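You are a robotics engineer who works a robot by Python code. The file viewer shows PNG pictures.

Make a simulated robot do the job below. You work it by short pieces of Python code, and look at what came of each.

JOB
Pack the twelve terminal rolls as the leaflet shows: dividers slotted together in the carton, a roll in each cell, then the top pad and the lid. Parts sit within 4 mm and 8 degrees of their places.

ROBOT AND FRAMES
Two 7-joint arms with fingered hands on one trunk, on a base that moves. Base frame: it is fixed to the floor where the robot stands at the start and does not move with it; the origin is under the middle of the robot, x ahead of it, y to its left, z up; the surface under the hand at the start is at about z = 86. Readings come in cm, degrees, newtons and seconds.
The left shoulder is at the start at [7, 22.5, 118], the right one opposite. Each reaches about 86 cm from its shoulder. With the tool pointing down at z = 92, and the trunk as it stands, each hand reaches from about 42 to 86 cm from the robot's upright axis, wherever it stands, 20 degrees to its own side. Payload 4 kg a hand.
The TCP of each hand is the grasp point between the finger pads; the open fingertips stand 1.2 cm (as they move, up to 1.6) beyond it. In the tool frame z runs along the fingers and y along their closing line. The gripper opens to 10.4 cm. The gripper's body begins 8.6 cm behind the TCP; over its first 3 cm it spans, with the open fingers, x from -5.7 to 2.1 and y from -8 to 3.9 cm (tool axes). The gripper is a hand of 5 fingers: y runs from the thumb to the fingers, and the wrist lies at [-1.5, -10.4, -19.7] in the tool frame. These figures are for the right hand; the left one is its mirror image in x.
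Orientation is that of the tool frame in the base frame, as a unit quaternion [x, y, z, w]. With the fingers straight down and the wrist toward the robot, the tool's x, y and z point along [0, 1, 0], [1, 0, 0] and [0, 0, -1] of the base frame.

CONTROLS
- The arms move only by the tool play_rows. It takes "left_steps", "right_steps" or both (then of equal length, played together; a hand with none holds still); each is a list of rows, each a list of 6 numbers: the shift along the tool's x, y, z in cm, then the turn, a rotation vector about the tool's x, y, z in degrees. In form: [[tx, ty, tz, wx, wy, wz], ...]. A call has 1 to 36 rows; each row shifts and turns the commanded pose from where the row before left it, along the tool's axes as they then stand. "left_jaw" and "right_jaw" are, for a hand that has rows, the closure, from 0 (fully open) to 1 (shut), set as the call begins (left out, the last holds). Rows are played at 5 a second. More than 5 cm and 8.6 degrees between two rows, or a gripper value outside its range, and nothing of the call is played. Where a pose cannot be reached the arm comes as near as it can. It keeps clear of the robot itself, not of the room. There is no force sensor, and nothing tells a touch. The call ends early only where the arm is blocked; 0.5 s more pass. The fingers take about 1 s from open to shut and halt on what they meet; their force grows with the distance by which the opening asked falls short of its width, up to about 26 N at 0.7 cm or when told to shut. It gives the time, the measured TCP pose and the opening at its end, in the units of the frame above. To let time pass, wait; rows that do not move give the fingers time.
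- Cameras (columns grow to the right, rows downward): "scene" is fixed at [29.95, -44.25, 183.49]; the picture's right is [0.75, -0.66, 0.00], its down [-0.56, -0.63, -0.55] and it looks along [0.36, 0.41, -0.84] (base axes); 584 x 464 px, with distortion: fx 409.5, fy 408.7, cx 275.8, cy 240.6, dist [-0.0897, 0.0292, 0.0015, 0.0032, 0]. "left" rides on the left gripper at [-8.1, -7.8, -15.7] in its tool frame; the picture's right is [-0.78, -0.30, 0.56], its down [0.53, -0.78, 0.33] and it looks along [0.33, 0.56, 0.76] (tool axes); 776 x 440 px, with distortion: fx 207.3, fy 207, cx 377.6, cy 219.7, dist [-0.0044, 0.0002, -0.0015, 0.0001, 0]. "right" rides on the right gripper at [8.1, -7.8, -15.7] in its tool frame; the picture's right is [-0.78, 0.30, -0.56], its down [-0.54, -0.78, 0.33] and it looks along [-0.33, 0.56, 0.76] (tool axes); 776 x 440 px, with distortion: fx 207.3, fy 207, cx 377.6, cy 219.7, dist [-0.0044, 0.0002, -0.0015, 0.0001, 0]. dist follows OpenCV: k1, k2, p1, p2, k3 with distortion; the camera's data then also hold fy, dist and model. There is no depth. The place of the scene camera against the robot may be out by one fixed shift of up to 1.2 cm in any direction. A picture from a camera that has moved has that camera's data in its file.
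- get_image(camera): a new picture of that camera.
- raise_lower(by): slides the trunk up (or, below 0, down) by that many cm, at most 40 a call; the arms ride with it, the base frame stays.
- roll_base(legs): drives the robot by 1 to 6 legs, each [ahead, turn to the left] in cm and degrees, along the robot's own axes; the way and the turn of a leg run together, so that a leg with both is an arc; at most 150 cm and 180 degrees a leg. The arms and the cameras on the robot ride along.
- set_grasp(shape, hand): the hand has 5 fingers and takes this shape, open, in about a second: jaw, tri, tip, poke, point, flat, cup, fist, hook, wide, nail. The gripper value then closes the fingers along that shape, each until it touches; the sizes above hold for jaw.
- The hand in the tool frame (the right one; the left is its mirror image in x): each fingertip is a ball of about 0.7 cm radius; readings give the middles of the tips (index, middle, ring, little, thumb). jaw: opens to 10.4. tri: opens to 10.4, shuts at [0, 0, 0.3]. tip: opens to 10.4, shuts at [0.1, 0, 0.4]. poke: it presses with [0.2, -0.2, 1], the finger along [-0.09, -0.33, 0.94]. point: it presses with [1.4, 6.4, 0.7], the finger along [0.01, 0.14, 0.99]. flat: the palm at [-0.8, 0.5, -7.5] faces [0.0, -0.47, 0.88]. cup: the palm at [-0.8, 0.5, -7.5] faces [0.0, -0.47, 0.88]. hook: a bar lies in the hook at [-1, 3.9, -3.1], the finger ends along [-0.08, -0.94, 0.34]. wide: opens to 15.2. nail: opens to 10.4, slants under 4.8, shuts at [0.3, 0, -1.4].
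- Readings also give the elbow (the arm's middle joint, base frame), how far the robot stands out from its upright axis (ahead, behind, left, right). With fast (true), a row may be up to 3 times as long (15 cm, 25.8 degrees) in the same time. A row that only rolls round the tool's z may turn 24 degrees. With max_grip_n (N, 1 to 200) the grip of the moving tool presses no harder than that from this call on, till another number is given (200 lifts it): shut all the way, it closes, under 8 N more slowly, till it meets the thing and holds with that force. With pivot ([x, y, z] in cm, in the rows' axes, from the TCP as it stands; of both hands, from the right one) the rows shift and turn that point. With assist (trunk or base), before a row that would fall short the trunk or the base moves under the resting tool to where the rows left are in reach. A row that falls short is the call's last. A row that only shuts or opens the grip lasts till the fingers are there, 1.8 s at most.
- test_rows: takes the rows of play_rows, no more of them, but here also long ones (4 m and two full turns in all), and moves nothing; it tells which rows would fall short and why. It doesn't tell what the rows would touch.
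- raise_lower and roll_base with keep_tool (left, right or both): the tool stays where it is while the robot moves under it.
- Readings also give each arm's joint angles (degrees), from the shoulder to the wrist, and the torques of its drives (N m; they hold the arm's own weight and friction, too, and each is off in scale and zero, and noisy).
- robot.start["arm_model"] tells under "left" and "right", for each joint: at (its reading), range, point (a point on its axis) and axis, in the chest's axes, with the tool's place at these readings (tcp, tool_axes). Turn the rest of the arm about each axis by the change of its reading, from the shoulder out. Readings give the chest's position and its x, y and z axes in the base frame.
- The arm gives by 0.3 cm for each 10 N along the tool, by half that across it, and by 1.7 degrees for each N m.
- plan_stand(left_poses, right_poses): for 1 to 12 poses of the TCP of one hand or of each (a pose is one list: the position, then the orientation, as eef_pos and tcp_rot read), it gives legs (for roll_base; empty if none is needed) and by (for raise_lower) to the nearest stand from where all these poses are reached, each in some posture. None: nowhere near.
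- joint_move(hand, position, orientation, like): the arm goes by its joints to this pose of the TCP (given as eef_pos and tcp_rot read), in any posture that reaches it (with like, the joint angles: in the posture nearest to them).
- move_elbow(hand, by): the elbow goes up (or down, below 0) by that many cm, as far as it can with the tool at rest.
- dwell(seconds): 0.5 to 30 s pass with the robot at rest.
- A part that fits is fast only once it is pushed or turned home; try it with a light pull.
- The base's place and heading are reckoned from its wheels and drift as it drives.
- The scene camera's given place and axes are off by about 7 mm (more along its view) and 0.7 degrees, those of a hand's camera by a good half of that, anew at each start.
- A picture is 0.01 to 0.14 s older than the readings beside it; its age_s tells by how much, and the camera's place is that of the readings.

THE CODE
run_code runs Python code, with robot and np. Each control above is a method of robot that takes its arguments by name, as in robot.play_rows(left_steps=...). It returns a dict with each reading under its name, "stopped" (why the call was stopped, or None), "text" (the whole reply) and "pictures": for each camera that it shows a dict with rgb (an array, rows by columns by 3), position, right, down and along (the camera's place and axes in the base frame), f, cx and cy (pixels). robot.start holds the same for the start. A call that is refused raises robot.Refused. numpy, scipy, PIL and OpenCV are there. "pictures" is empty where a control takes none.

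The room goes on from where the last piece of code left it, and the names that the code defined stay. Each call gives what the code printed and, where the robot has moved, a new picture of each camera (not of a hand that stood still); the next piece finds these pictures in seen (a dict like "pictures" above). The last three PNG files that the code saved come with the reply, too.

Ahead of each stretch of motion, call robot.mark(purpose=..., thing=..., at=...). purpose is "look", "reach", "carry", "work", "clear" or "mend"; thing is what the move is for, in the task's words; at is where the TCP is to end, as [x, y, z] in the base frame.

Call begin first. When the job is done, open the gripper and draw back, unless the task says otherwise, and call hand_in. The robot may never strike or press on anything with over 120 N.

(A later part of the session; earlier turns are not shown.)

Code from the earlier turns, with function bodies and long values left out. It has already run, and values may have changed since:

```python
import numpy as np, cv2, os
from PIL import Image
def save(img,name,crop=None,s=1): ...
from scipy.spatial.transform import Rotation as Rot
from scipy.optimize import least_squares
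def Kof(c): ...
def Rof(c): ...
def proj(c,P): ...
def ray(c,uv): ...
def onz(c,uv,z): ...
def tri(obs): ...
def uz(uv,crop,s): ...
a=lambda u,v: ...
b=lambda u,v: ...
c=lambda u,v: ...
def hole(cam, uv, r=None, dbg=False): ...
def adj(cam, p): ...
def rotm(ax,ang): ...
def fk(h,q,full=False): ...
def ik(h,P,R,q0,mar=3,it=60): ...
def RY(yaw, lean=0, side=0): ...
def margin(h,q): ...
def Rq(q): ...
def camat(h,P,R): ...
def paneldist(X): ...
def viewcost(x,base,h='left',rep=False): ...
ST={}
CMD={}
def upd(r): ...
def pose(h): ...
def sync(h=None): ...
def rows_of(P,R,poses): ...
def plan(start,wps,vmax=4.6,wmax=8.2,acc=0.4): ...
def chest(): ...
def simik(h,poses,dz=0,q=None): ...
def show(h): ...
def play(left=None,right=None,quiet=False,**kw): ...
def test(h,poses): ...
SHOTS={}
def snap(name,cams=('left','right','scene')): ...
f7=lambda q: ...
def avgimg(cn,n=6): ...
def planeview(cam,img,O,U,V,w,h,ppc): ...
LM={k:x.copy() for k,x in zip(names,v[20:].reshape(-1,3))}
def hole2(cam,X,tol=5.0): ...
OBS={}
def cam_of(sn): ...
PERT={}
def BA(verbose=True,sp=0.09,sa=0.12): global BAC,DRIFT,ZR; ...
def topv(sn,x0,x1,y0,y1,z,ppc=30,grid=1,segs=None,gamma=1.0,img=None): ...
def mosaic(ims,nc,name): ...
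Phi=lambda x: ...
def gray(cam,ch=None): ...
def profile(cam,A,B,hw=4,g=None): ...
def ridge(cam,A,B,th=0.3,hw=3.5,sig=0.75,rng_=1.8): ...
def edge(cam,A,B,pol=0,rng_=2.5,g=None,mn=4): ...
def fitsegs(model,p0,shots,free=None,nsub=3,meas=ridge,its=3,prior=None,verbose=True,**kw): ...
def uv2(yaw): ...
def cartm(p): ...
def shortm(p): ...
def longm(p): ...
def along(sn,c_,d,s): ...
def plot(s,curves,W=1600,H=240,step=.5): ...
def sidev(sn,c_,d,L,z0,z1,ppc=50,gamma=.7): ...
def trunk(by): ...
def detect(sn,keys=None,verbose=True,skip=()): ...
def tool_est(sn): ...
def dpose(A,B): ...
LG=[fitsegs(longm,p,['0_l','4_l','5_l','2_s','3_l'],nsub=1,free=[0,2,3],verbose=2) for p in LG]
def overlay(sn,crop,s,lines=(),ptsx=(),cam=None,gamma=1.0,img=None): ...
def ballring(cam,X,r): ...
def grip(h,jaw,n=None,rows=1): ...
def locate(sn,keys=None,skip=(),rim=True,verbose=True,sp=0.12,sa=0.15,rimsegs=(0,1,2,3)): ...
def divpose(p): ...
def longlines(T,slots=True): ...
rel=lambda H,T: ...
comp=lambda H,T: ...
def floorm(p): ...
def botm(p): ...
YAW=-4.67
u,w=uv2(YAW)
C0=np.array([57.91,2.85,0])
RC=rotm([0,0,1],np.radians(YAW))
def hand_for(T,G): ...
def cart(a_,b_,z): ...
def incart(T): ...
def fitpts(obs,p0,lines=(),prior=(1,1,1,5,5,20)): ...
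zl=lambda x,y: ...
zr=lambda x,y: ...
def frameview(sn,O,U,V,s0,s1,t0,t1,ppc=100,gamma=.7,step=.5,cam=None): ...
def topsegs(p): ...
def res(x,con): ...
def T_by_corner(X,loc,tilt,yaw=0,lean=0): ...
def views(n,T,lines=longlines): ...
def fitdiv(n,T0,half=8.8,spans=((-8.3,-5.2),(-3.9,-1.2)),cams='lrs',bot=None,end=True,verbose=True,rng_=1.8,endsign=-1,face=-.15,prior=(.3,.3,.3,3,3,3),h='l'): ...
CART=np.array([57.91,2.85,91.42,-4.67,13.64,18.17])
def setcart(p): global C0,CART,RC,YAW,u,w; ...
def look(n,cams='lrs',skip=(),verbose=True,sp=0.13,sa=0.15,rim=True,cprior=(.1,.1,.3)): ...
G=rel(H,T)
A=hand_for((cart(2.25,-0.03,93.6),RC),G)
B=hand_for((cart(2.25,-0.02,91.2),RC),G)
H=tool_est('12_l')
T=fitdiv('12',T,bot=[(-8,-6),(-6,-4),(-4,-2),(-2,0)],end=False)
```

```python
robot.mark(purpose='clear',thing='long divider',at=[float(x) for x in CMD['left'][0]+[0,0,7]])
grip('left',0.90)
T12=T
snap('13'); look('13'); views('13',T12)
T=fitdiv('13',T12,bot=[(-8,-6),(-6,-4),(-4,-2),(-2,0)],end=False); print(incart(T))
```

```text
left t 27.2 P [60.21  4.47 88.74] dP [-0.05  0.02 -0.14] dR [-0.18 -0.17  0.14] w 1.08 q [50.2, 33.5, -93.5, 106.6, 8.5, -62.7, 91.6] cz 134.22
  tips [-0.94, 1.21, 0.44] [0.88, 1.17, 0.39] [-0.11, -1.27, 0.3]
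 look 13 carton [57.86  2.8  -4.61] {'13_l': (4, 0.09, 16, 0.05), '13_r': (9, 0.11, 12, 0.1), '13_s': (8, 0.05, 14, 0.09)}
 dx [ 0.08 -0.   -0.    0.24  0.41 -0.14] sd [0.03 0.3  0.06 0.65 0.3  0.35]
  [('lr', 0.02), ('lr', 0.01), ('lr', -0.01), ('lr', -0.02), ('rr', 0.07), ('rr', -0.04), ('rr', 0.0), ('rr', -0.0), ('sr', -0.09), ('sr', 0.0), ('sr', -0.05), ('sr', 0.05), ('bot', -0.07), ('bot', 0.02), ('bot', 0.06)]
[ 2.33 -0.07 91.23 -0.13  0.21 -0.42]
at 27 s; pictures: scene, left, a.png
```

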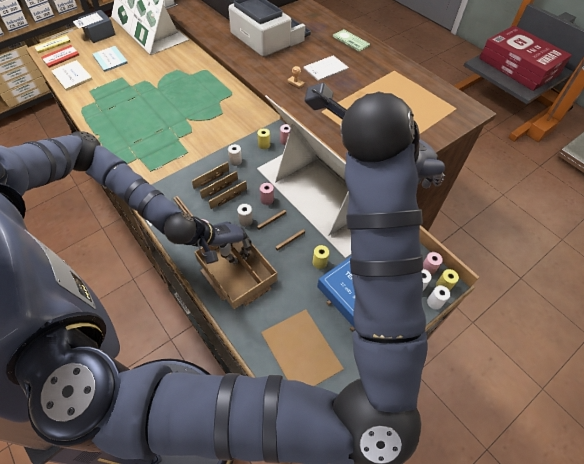

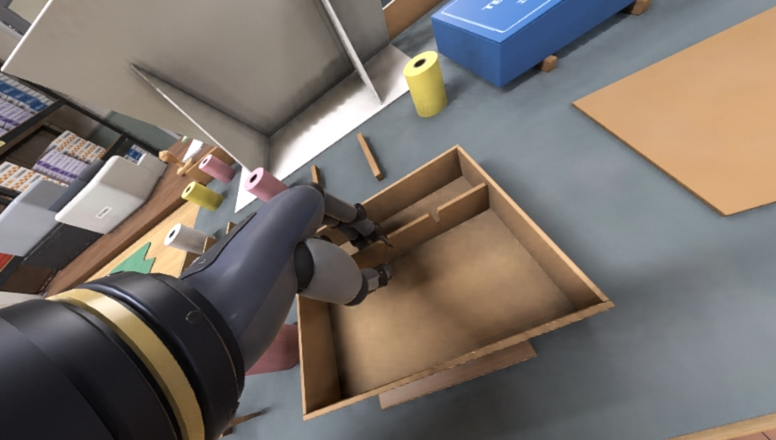

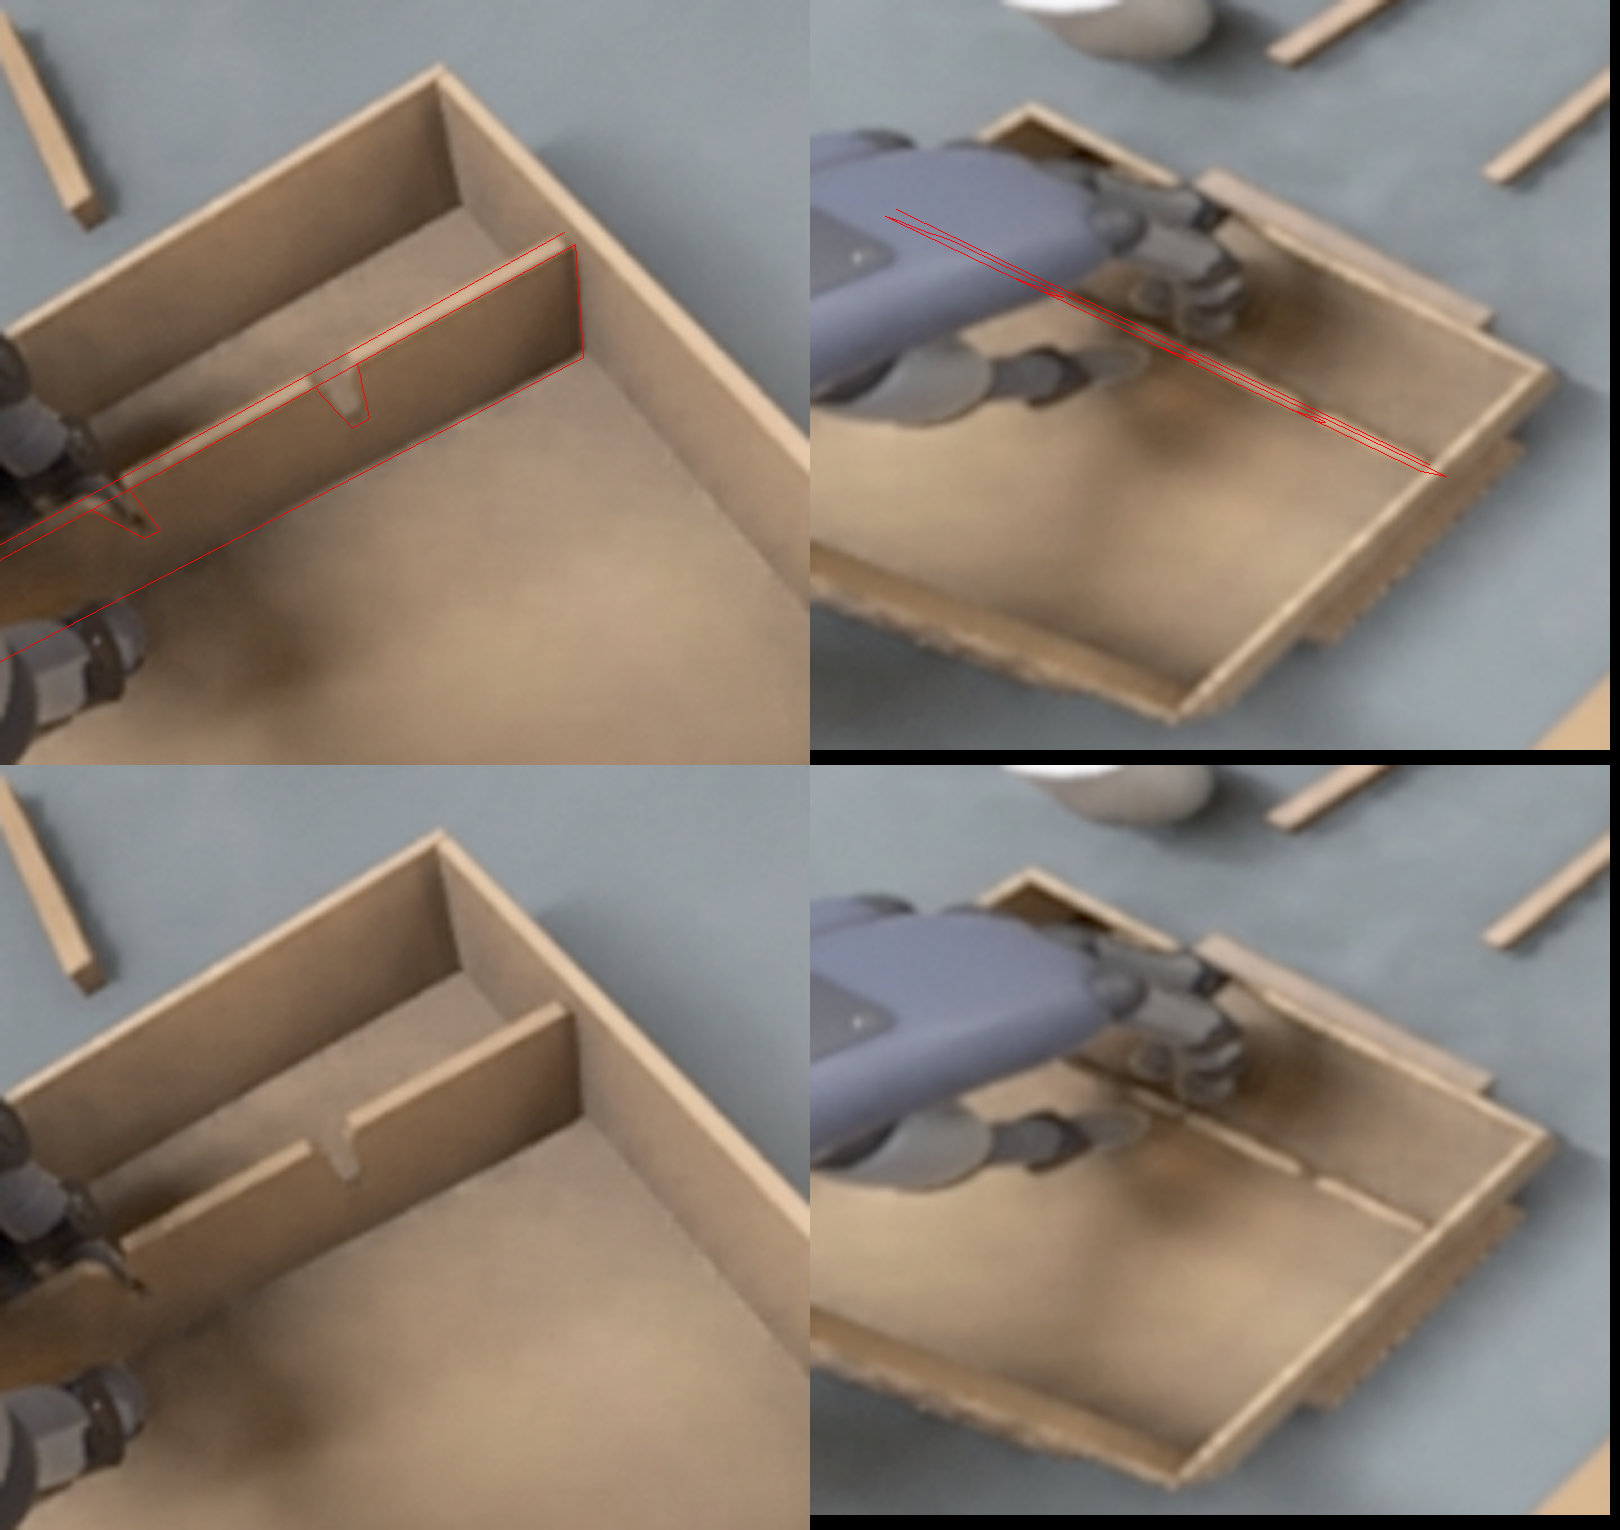

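```python
DIV={'L1':T}
P,R=CMD['left']; u7,w7=uv2(-4.7)
Pg=LG[1][:3]+w7*1.9; Pg[2]=90.3; Rg=RY(-4.7)
tr=plan(CMD['left'],[(P+[0,0,4.6],R,0,1.5),(P+[0,0,9],R,3,3.5),(Pg+[0,0,7.5],Rg,3),(Pg+[0,0,2.6],Rg,0,3),(Pg,Rg,0,1.2)])
print(len(tr),simik('left',tr))
robot.mark(purpose='reach',thing='long divider',at=[float(x) for x in Pg])
play(left=tr,left_jaw=0.86)
snap('14'); look('14'); H=tool_est('14_l'); print(dpose(H,CMD['left']))
T=fitdiv('14',DIV['L1'],cams='rs',spans=((-8.3,-5.2),(-3.9,-.6),(.6,3.9),(5.1,8.3)),end=False,prior=(.3,.01,.01,.01,.01,3)); print(incart(T))
T2=divpose(list(LG[1])+[0,0]); print(rel(H,T2)[0])
Image.fromarray(overlay('14_l',(320,150,560,350),5,longlines(T2),gamma=.7)).save('a.png')
```

```text
15 (array([ 51.02,  75.44, -96.69, 118.25,  11.71, -40.28,  79.39]), np.float64(0.0), np.float64(14.9))
left t 30.8 P [54.83 32.   90.08] dP [ 0.04  0.04 -0.22] dR [-0.16  0.17 -0.33] w 1.59 q [48.5, 75.2, -93.7, 117.4, 12.8, -39.6, 77.7] cz 134.36
 look 14 carton [57.88  2.81 -4.65] {'14_l': (7, 0.12, 6, 0.07), '14_r': (9, 0.14, 16, 0.12), '14_s': (9, 0.06, 20, 0.05)}
[-0.   -0.05 -0.02 -0.09  0.25 -0.38]
 dx [-0.02 -0.    0.   -0.   -0.    0.05] sd [0.01 0.01 0.01 0.01 0.01 0.11]
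  [('rr', -0.02), ('rr', 0.03), ('rr', 0.22), ('rr', 0.11), ('rr', 0.2), ('rr', 0.1), ('rr', -0.06), ('rr', -0.02), ('sr', -0.13), ('sr', -0.13), ('sr', -0.14), ('sr', -0.14), ('sr', -0.2), ('sr', -0.05), ('sr', -0.11), ('sr', -0.01)]
[ 2.3  -0.08 91.23 -0.13  0.21 -0.32]
[-1.85  0.01 -0.67]
at 31 s; pictures: scene, left, a.png
```

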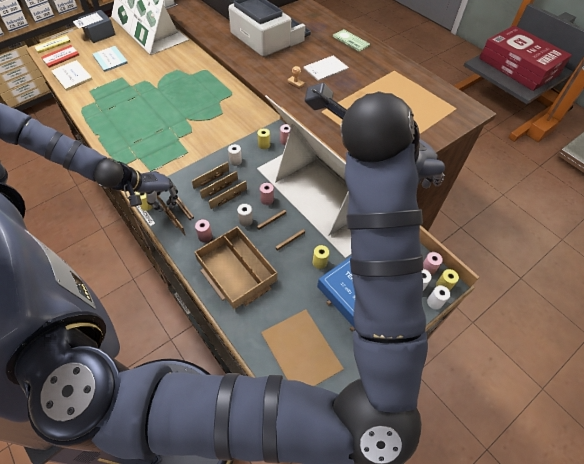

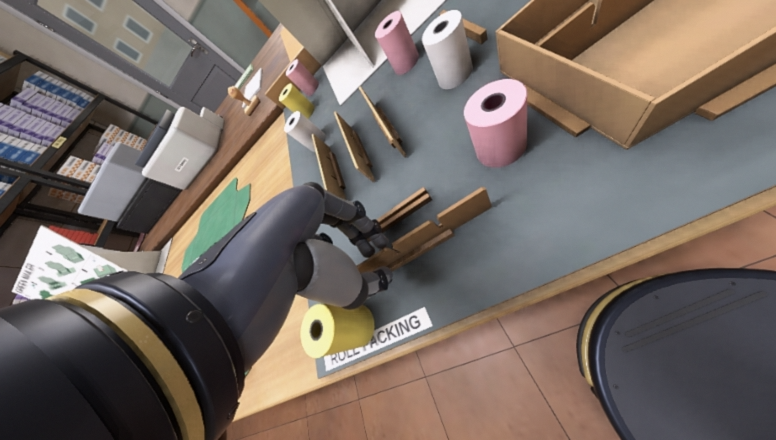

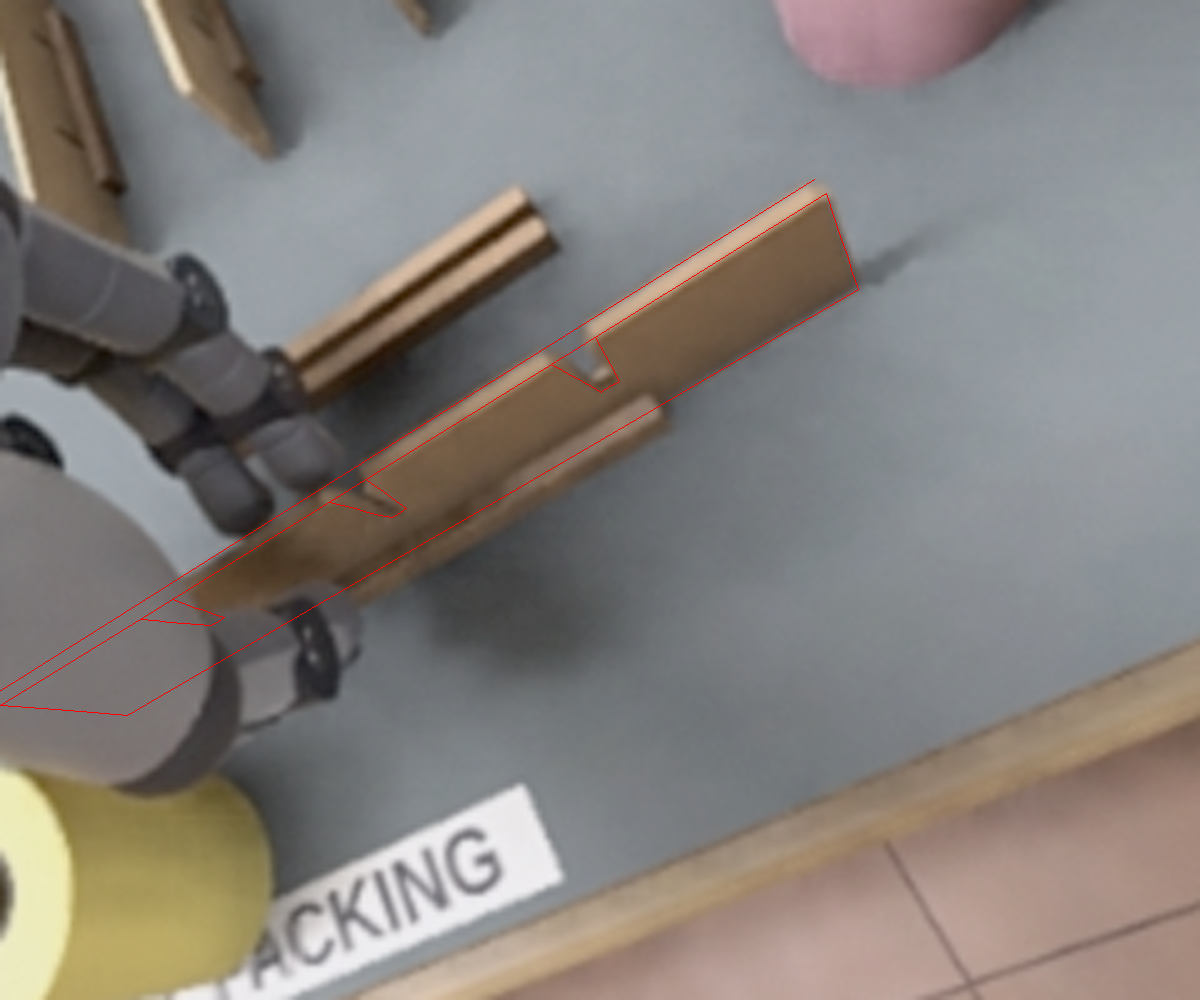

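```python
DIV['L1']=T
grip('left',1.0,7)
snap('15',('left',)); look('15',rim=True,cams='l',cprior=(.005,.005,.01)); H=tool_est('15_l'); G=rel(H,T2); print(G[0])
CMD['left']=H
P,R=CMD['left']
Rz=lambda a_: rotm([0,0,1],np.radians(a_))
A=hand_for((cart(-2.25,0,95.75),RC@Rz(10)),G)
robot.mark(purpose='carry',thing='long divider',at=[float(x) for x in hand_for((cart(-2.25,0,91.2),RC),G)[0]])
tr=plan(CMD['left'],[(P+[0,0,1.5],R,0,1.0),(P+[0,0,9.3],R,2.5,3.5),(A[0]+[0,0,4.3],A[1],3),(*A,0,1.6)])
print(len(tr),simik('left',tr))
play(left=tr); print(ST['left_fingertips'])
snap('16'); look('16'); H=tool_est('16_l'); T=comp(H,G); print(incart(T),dpose(H,CMD['left']))
views('16',T)
T=fitdiv('16',T,bot=[(-8,-6),(-6,-4),(-4,-2),(-2,0)]); print(incart(T))
```

```text
left t 32.3 P [54.84 32.03 90.1 ] dP [ 0.05  0.07 -0.2 ] dR [-0.08  0.08 -0.33] w 0.03 q [48.5, 75.3, -93.7, 117.5, 12.7, -39.6, 77.7] cz 134.36
  tips [-0.84, 0.62, 0.35] [0.82, 0.53, 0.41] [0.0, -0.63, 0.26]
 look 15 carton [57.88  2.81 -4.65] {'15_l': (7, 0.08, 6, 0.05)}
[-1.88 -0.   -0.66]
13 (array([ 53.89,  28.59, -92.01, 119.04,  16.32, -92.88,  95.9 ]), np.float64(0.0), np.float64(10.4))
left t 35.4 P [55.75  4.85 94.85] dP [ 0.27 -0.01 -0.24] dR [ 0.09 -0.19 -0.01] w 0.0 q [54.9, 28.7, -93.0, 118.7, 16.8, -92.2, 96.7] cz 134.29
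[[-0.84, 0.7, 0.35], [0.84, 0.57, 0.32], [2.51, -0.49, -6.42], [3.74, -0.59, -7.03], [0.0, -0.63, 0.26]]
 look 16 carton [57.87  2.79 -4.62] {'16_l': (5, 0.11, 18, 0.04), '16_r': (9, 0.13, 15, 0.09), '16_s': (9, 0.05, 17, 0.05)}
[-2.   -0.02 95.66  0.02 -0.07  9.99] [ 0.24 -0.05 -0.09  0.02 -0.07  0.03]
 dx [ 0.15 -0.07 -0.31 -1.04  1.96  1.22] sd [0.11 0.05 0.21 1.78 0.42 0.92]
  [('lr', 0.13), ('lr', -0.01), ('lr', 0.0), ('lr', 0.01), ('rr', -0.09), ('rr', 0.14), ('sr', -0.15), ('sr', -0.15), ('sr', -0.81), ('sr', -0.96), ('bot', -0.17), ('bot', 0.39), ('bot', -0.07), ('end', -0.26), ('end', 0.41)]
[-1.83 -0.06 95.35 -1.18  1.79 11.21]
at 35 s; pictures: scene, left, a.png
```

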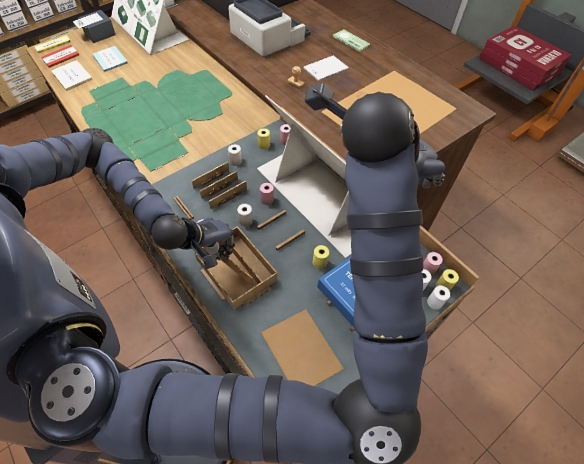

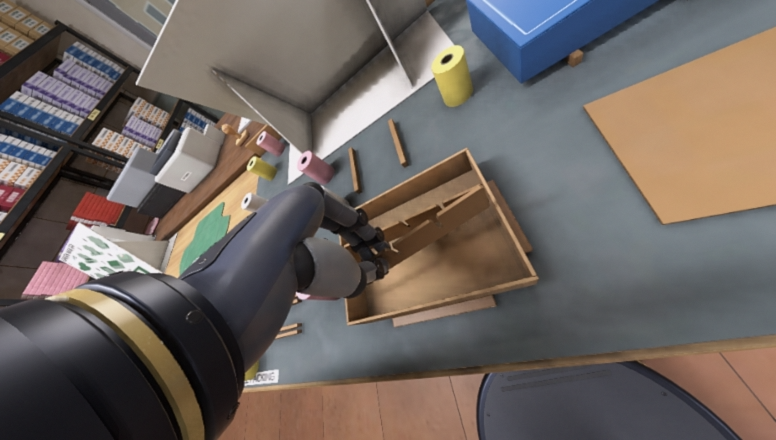

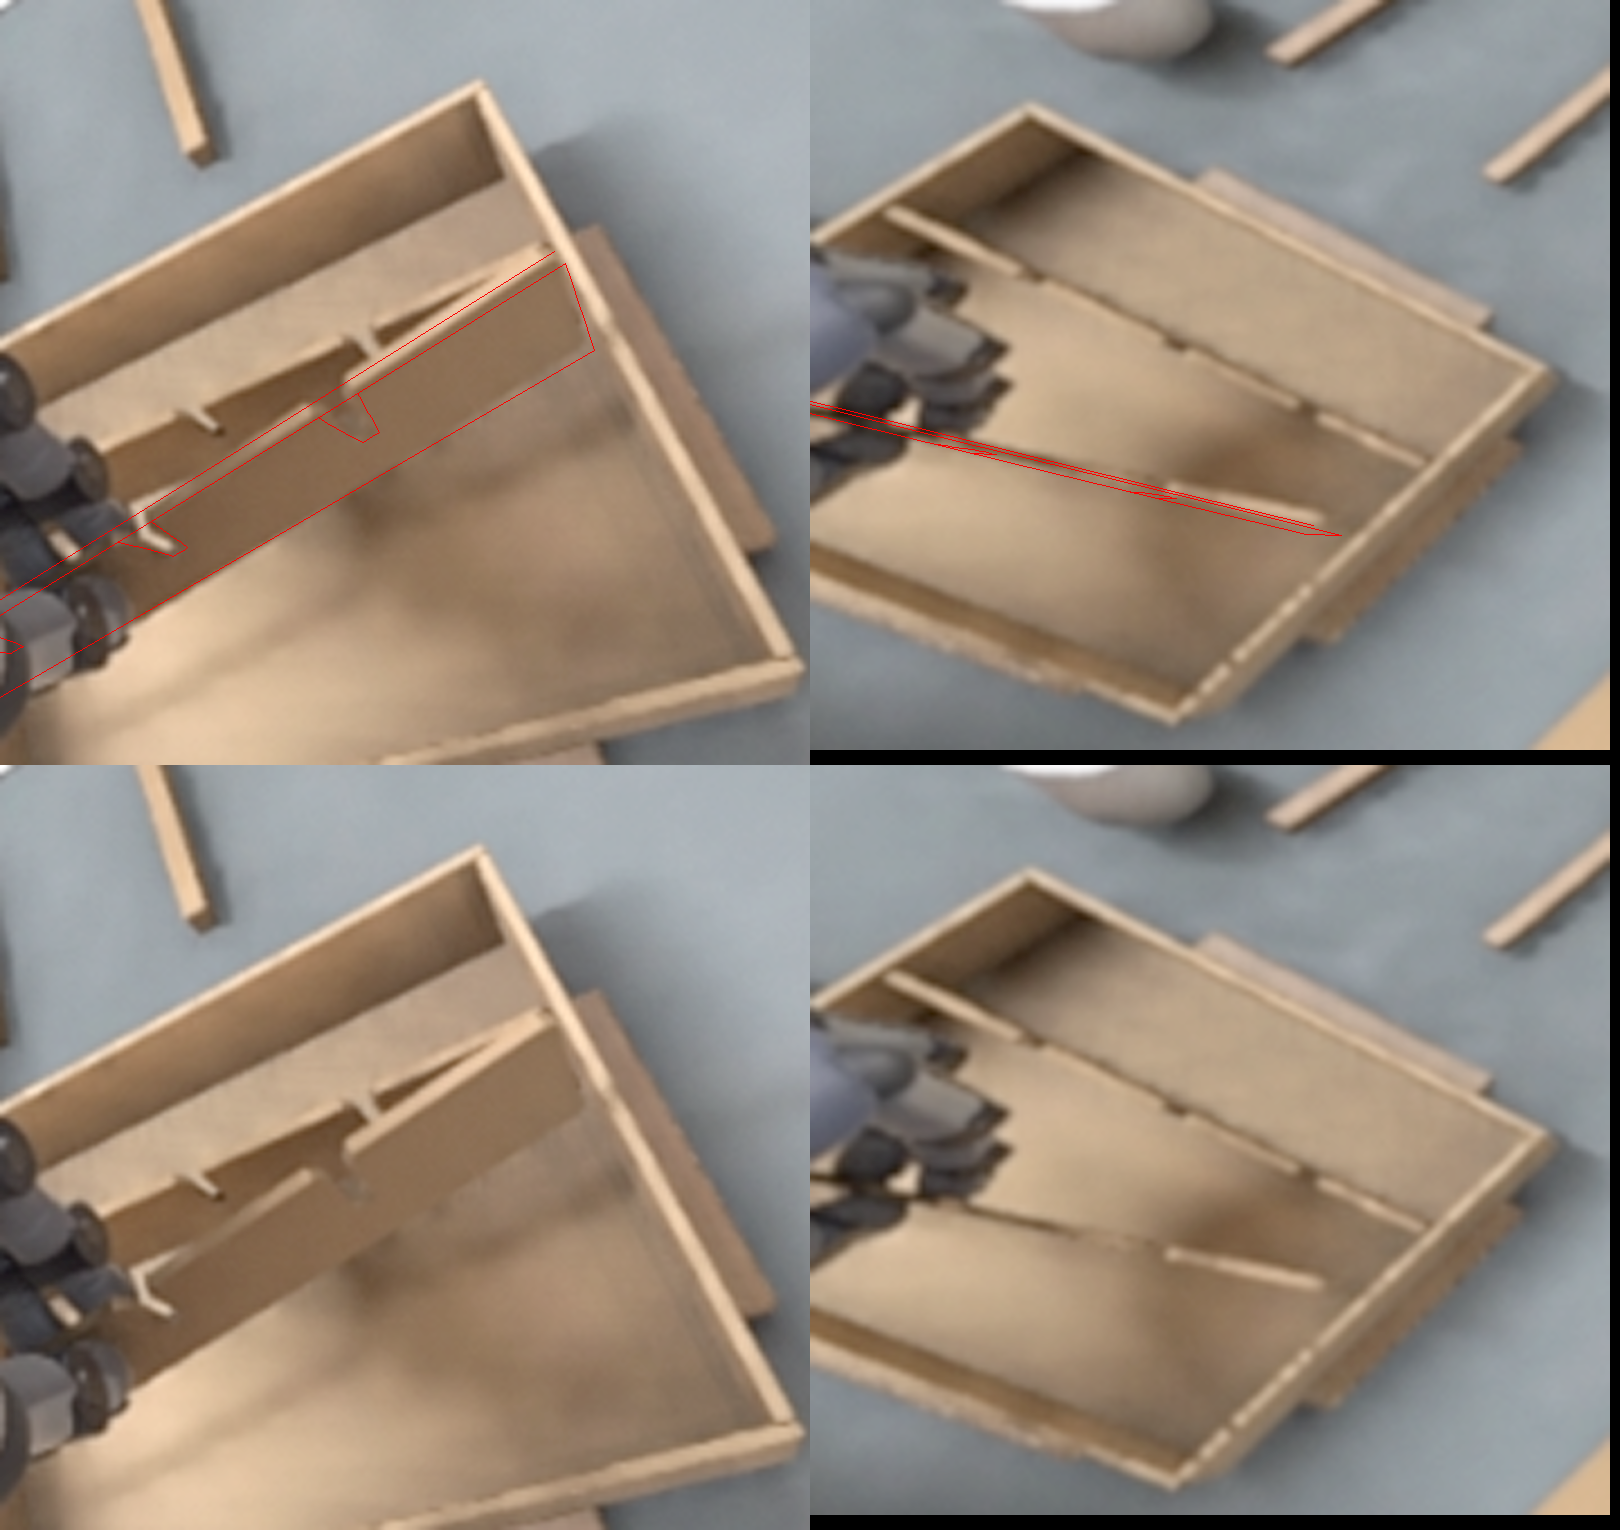

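```python
T=comp(H,G); T=(T[0]+T[1]@[0.1,0,0],T[1]@rotm([0,0,1],np.radians(2.0))@rotm([0,1,0],np.radians(2)))
for i in range(2): T=fitdiv('16',T,bot=[(-8,-6),(-6,-4),(-4,-2),(-2,0)],end=[(-1.2,-2.2),(-2.2,-3.2)],prior=(.5,.5,.5,4,4,4),spans=((-8.4,-5.2),(-3.9,-1.2))); print(incart(T))
views('16',T)
mosaic([frameview('16_l',T[0]-T[1][:,0]*.15,-T[1][:,1],T[1][:,2],-4,10,-5,1,110,gamma=.8),np.hstack([overlay('16_s',(200,225,280,305),9,longlines(T),gamma=.7),overlay('16_s',(200,225,280,305),9,gamma=.7)])],1,'b.png')
```

```text
dx [ 0.12 -0.1  -0.42 -1.8   0.08 -1.24] sd [0.1  0.06 0.18 1.45 0.43 0.8 ]
  [('lr', 0.15), ('lr', -0.01), ('lr', -0.02), ('lr', 0.02), ('rr', -0.09), ('rr', 0.19), ('sr', -0.1), ('sr', -0.15), ('sr', -0.76), ('sr', -0.87), ('bot', -0.22), ('bot', 0.29), ('bot', -0.04), ('end', -0.16), ('end', 0.18)]
[-1.78 -0.07 95.24 -2.01  1.8  10.78]
 dx [ 0.04  0.02 -0.07 -0.52  0.05 -0.29] sd [0.1  0.05 0.17 1.27 0.44 0.72]
  [('lr', 0.14), ('lr', -0.01), ('lr', -0.0), ('lr', -0.0), ('rr', -0.1), ('rr', 0.26), ('sr', -0.1), ('sr', -0.15), ('sr', -0.75), ('sr', -0.85), ('bot', -0.25), ('bot', 0.27), ('bot', -0.0), ('end', -0.1), ('end', 0.1)]
[-1.74 -0.05 95.17 -2.54  1.8  10.5 ]
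at 35 s; pictures: a.png, b.png
```

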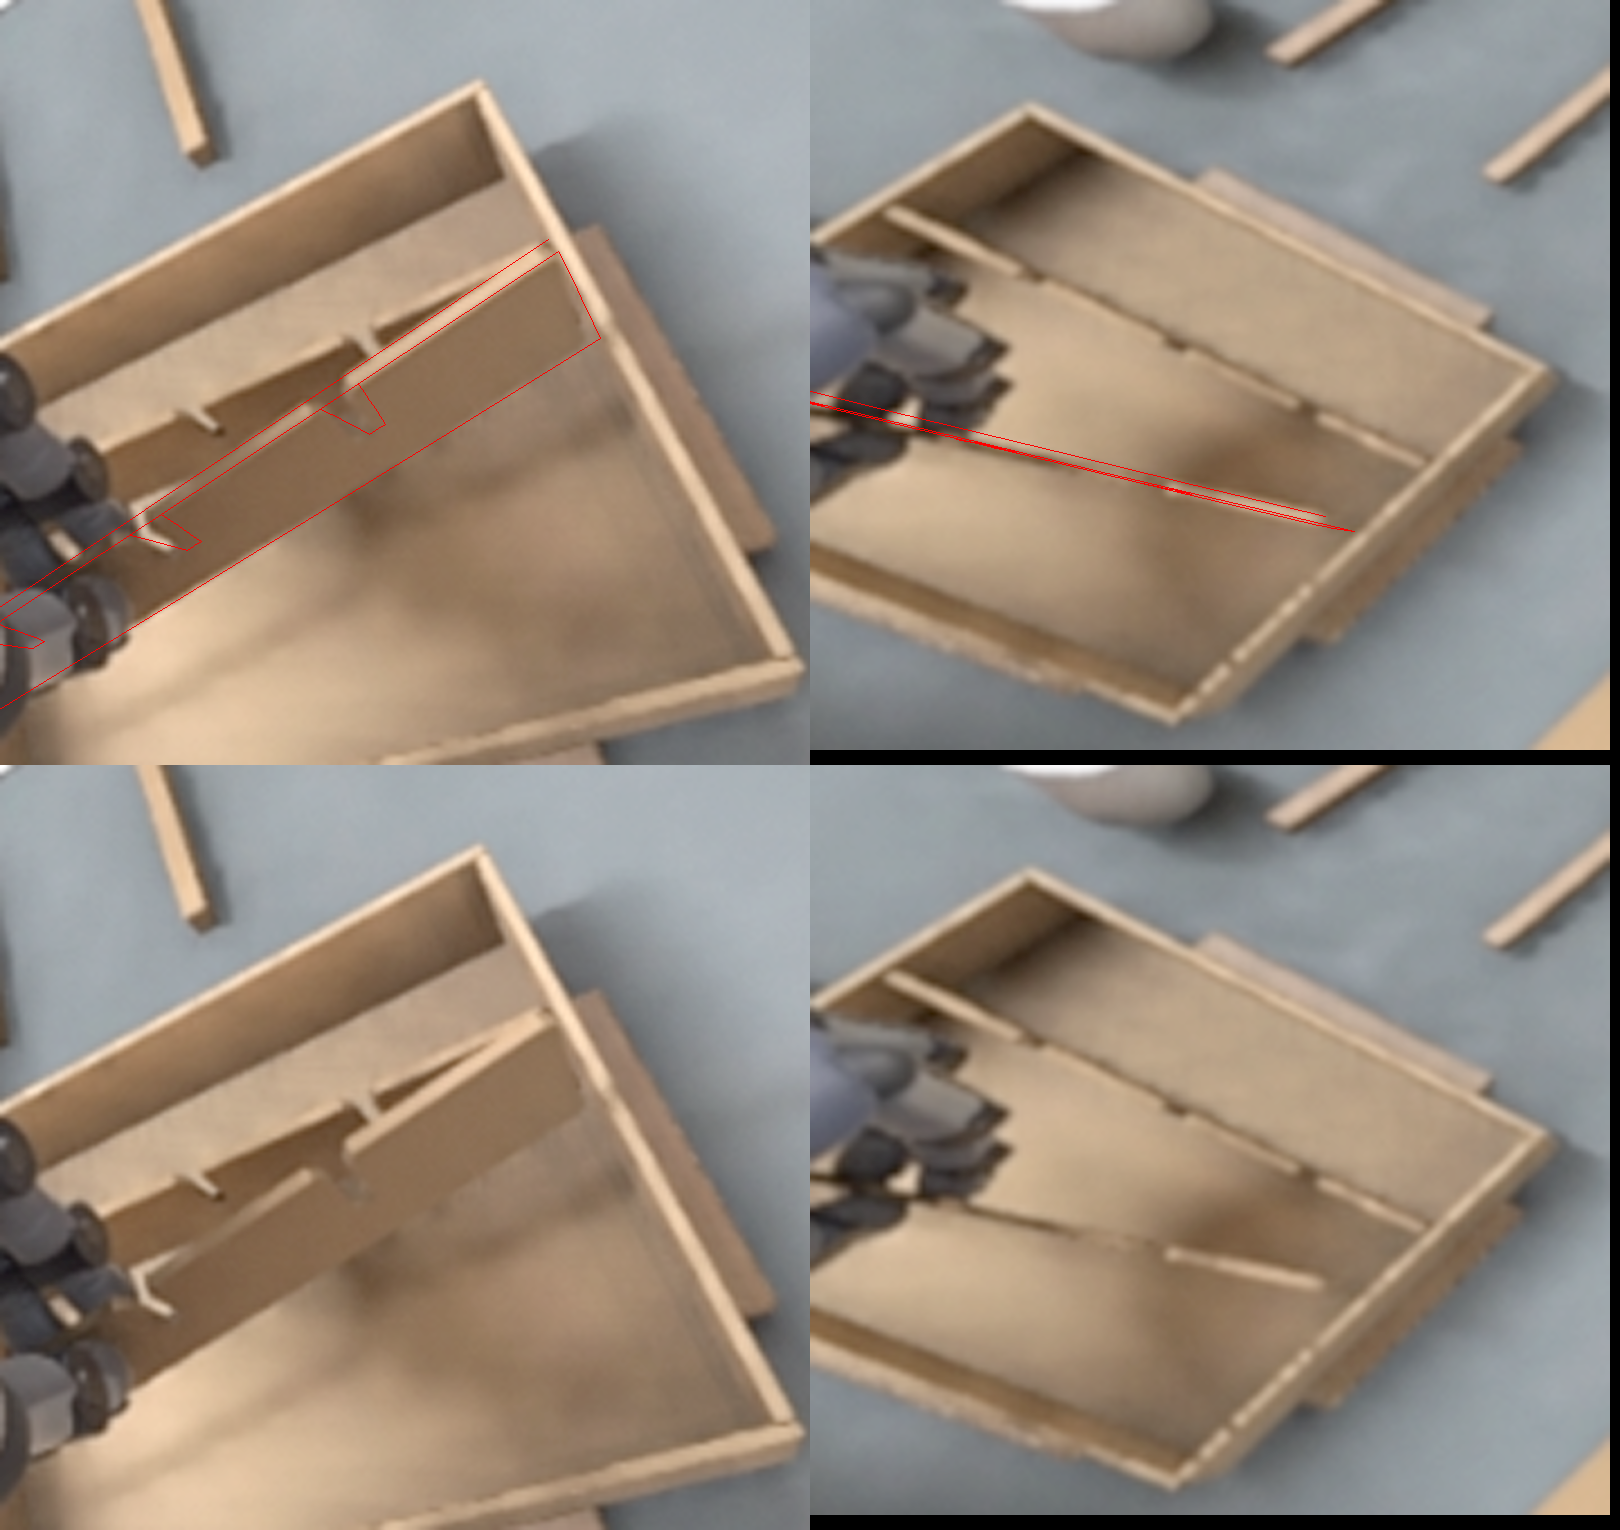

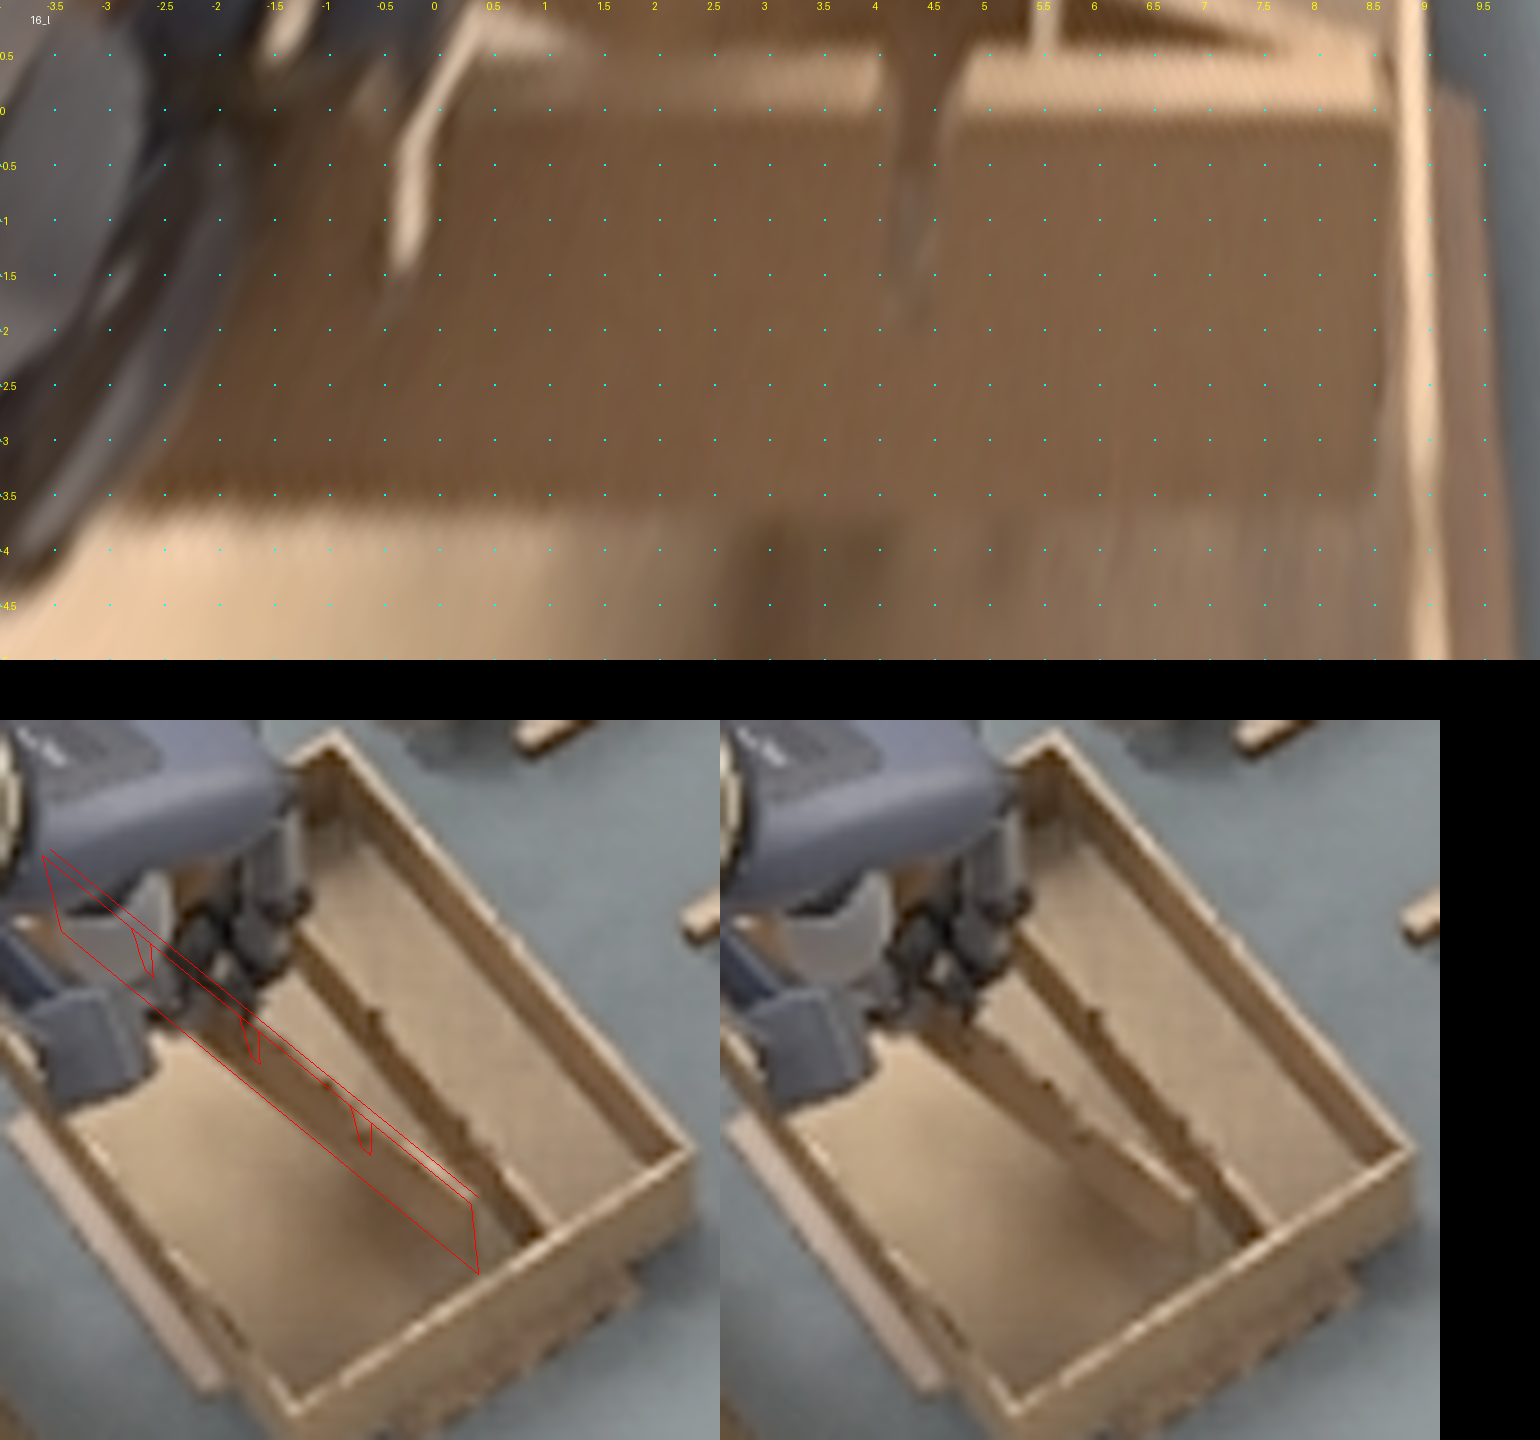

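```python
def fitdiv(n,T0,half=8.8,spans=((-8.3,-5.2),(-3.9,-1.2)),cams='lrs',bot=None,end=None,verbose=True,rng_=1.8,endsign=-1,face=-.15,prior=(.1,.06,.06,3,3,3),h='l',piv=(0,0,0),man=(),x0=None,drop=()):
    piv=np.array(piv,float)
    def Tof(x):
        R=T0[1]@Rot.from_rotvec(np.radians(x[3:])).as_matrix(); return T0[0]+T0[1]@(x[:3]+piv)-R@piv,R
    x=np.zeros(6) if x0 is None else np.array(x0,float)
    for it in range(3):
        c_,R=Tof(x); ms=[]
        for cn in cams:
            cam=cam_of(n+'_'+cn)
            for j,(a_,b_) in enumerate(spans):
                if (cn,j) in drop: continue
                for k in range(2):
                    A=np.array([0,a_+(b_-a_)*k/2,0]);B=np.array([0,a_+(b_-a_)*(k+1)/2,0]); m=ridge(cam,c_+R@A,c_+R@B,rng_=rng_)
                    if m is not None: ms.append((cam,(A+B)/2,m[1],m[2],.2,cn+str(j)))
        cam=cam_of(n+'_'+h) if n+'_'+h in SHOTS else None
        for a_,b_ in bot or []:
            A=np.array([face,a_,-3.7]);B=np.array([face,b_,-3.7]); m=edge(cam,c_+R@A,c_+R@B,rng_=rng_+.5,mn=2.5)
            if m is not None: ms.append((cam,(A+B)/2,m[1],m[2],.3,'bot'))
        for a_,b_ in end or []:
            A=np.array([face,endsign*half,a_]);B=np.array([face,endsign*half,b_]); m=edge(cam,c_+R@A,c_+R@B,rng_=rng_)
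            if m is not None: ms.append((cam,(A+B)/2,m[1],m[2],.25,'end'))
        for sn,X,uv in man:
            for e_ in np.eye(2): ms.append((cam_of(sn),np.array(X),np.array(uv),e_,.4,'m'))
        def res(x):
            c_,R=Tof(x); return np.r_[x/prior,[(proj(cam,c_+R@X)[0]-uv)@nn/sg for cam,X,uv,nn,sg,_ in ms]]
        s=least_squares(res,x,loss='cauchy',f_scale=2); x=s.x
    if verbose:
        print(' dx',x,'sd',np.sqrt(np.diag(np.linalg.pinv(s.jac.T@s.jac)))); print(' ',' '.join(f'{m[5]}:{e*m[4]:.2f}' for m,e in zip(ms,res(x)[6:])))
    return Tof(x)
fp=lambda s_,t: proj(cam_of('16_l'),T[0]-T[1][:,0]*.15-T[1][:,1]*s_+T[1][:,2]*t)[0]
man=[('16_l',[-.15,-8.8,-3.7],fp(8.5,-3.67)),('16_l',[-.15,-8.8,0],fp(8.68,0)),('16_l',[-.15,-4.5,-1.9],fp(4.3,-1.95))]
T=fitdiv('16',comp(H,G),bot=[(-8,-6),(-6,-4),(-4,-2),(-2,0),(0,2)],piv=(0,1.9,-1),man=man,x0=[0,0,0,0,2,2]); print(incart(T))
Image.fromarray(frameview('16_l',T[0]-T[1][:,0]*.15,-T[1][:,1],T[1][:,2],-4,10,-5,1,110,gamma=.8)).save('b.png')
```

```text
dx [-0.05  0.03 -0.05  0.9   1.81  2.05] sd [0.03 0.02 0.06 0.43 0.3  0.24]
  l0:0.07 l0:-0.04 l1:0.10 l1:0.05 r0:-0.01 r0:0.04 s0:-0.15 s0:-0.15 s1:-0.80 s1:-1.05 bot:-0.07 bot:0.01 bot:-0.05 m:-0.13 m:-0.00 m:0.35 m:-0.09 m:-0.34 m:-0.17
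[-1.95  0.01 95.58  0.77  1.81 12.05]
at 35 s; pictures: b.png
```

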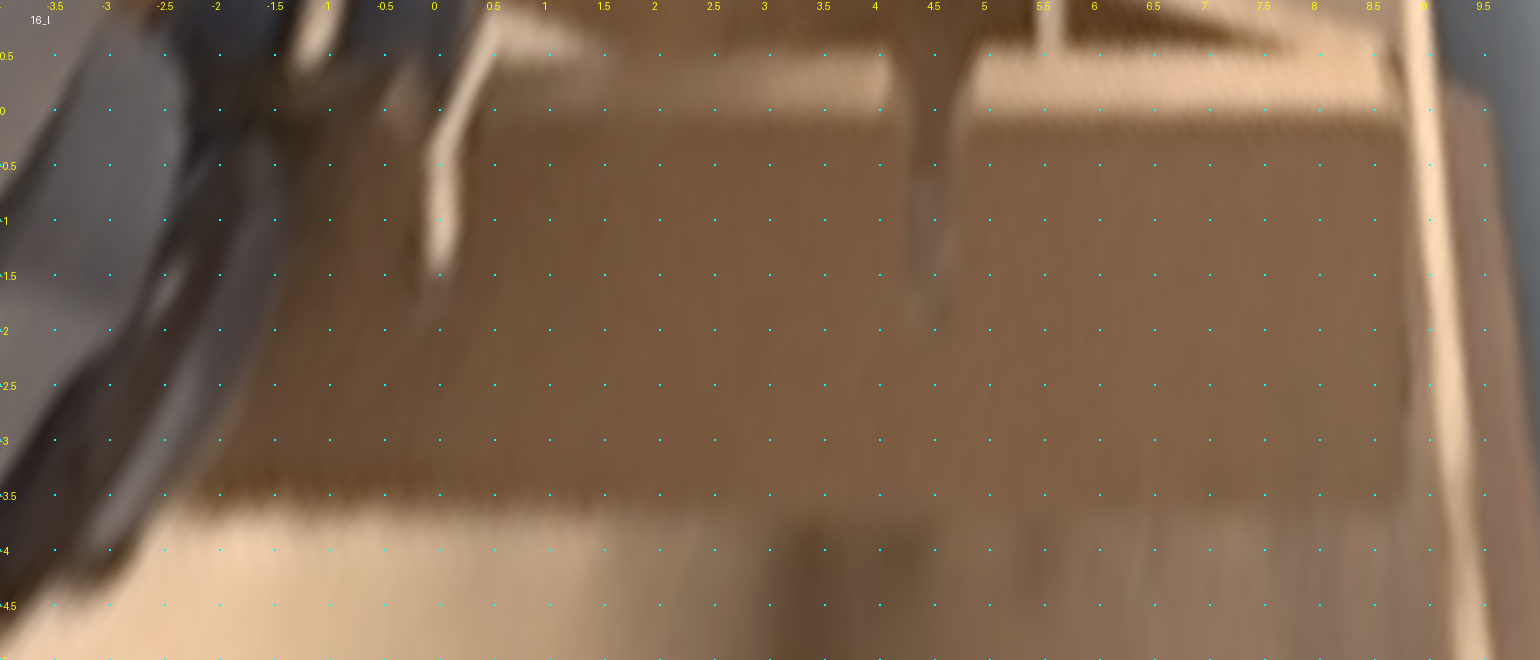

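```python
G=rel(H,T); CMD['left']=H
A=hand_for((cart(-2.2,-0.02,94.0),RC@Rz(11)),G); B=hand_for((cart(-2.25,-0.03,92.2),RC),G); Cc=hand_for((cart(-2.25,-0.03,91.55),RC),G)
play(left=plan(CMD['left'],[(*A,0.4,0.6),(*B,0.3,1.3),(*Cc,0,0.5)])); print(ST['left_fingertips'])
snap('17'); look('17'); H=tool_est('17_l'); T=comp(H,G); print(incart(T),dpose(H,CMD['left']))
views('17',T)
T=fitdiv('17',T,bot=[(-8,-6),(-6,-4),(-4,-2),(-2,0)],piv=(0,1.9,-1),end=[(-.5,-1.5),(-1.5,-2.5)]); print(incart(T))
Image.fromarray(frameview('17_l',T[0]-T[1][:,0]*.15,-T[1][:,1],T[1][:,2],-4,10,-5,1,110,gamma=.8)).save('b.png')
```

```text
left t 37.7 P [55.78  4.97 90.82] dP [-0.04  0.19 -0.12] dR [-0.11 -0.04  0.33] w 0.0 q [53.9, 32.4, -98.6, 115.7, 10.3, -76.8, 91.4] cz 134.04
[[-0.92, 0.63, 0.49], [0.86, 0.65, 0.44], [2.49, -0.42, -6.55], [3.74, -0.59, -7.03], [0.0, -0.63, 0.26]]
 look 17 carton [57.91  2.88 -4.76] {'17_l': (3, 0.04, 15, 0.04), '17_r': (9, 0.13, 15, 0.11), '17_s': (10, 0.05, 17, 0.05)}
[-2.23 -0.04 91.62 -0.09 -0.13  0.47] [ 0.04  0.08  0.06 -0.1  -0.12  0.32]
 dx [-0.04 -0.    0.01 -1.52  0.39 -1.69] sd [0.02 0.02 0.05 0.4  0.27 0.21]
  l0:0.01 l0:0.01 l1:-0.10 l1:0.05 r0:-0.02 r0:0.02 r1:0.01 r1:0.00 s0:0.01 s0:-0.09 s1:0.00 s1:0.20 bot:0.06 bot:0.01 bot:-0.01 bot:-0.04 end:0.00
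[-2.32 -0.02 91.68 -1.61  0.25 -1.22]
at 38 s; pictures: scene, left, a.png, b.png
```

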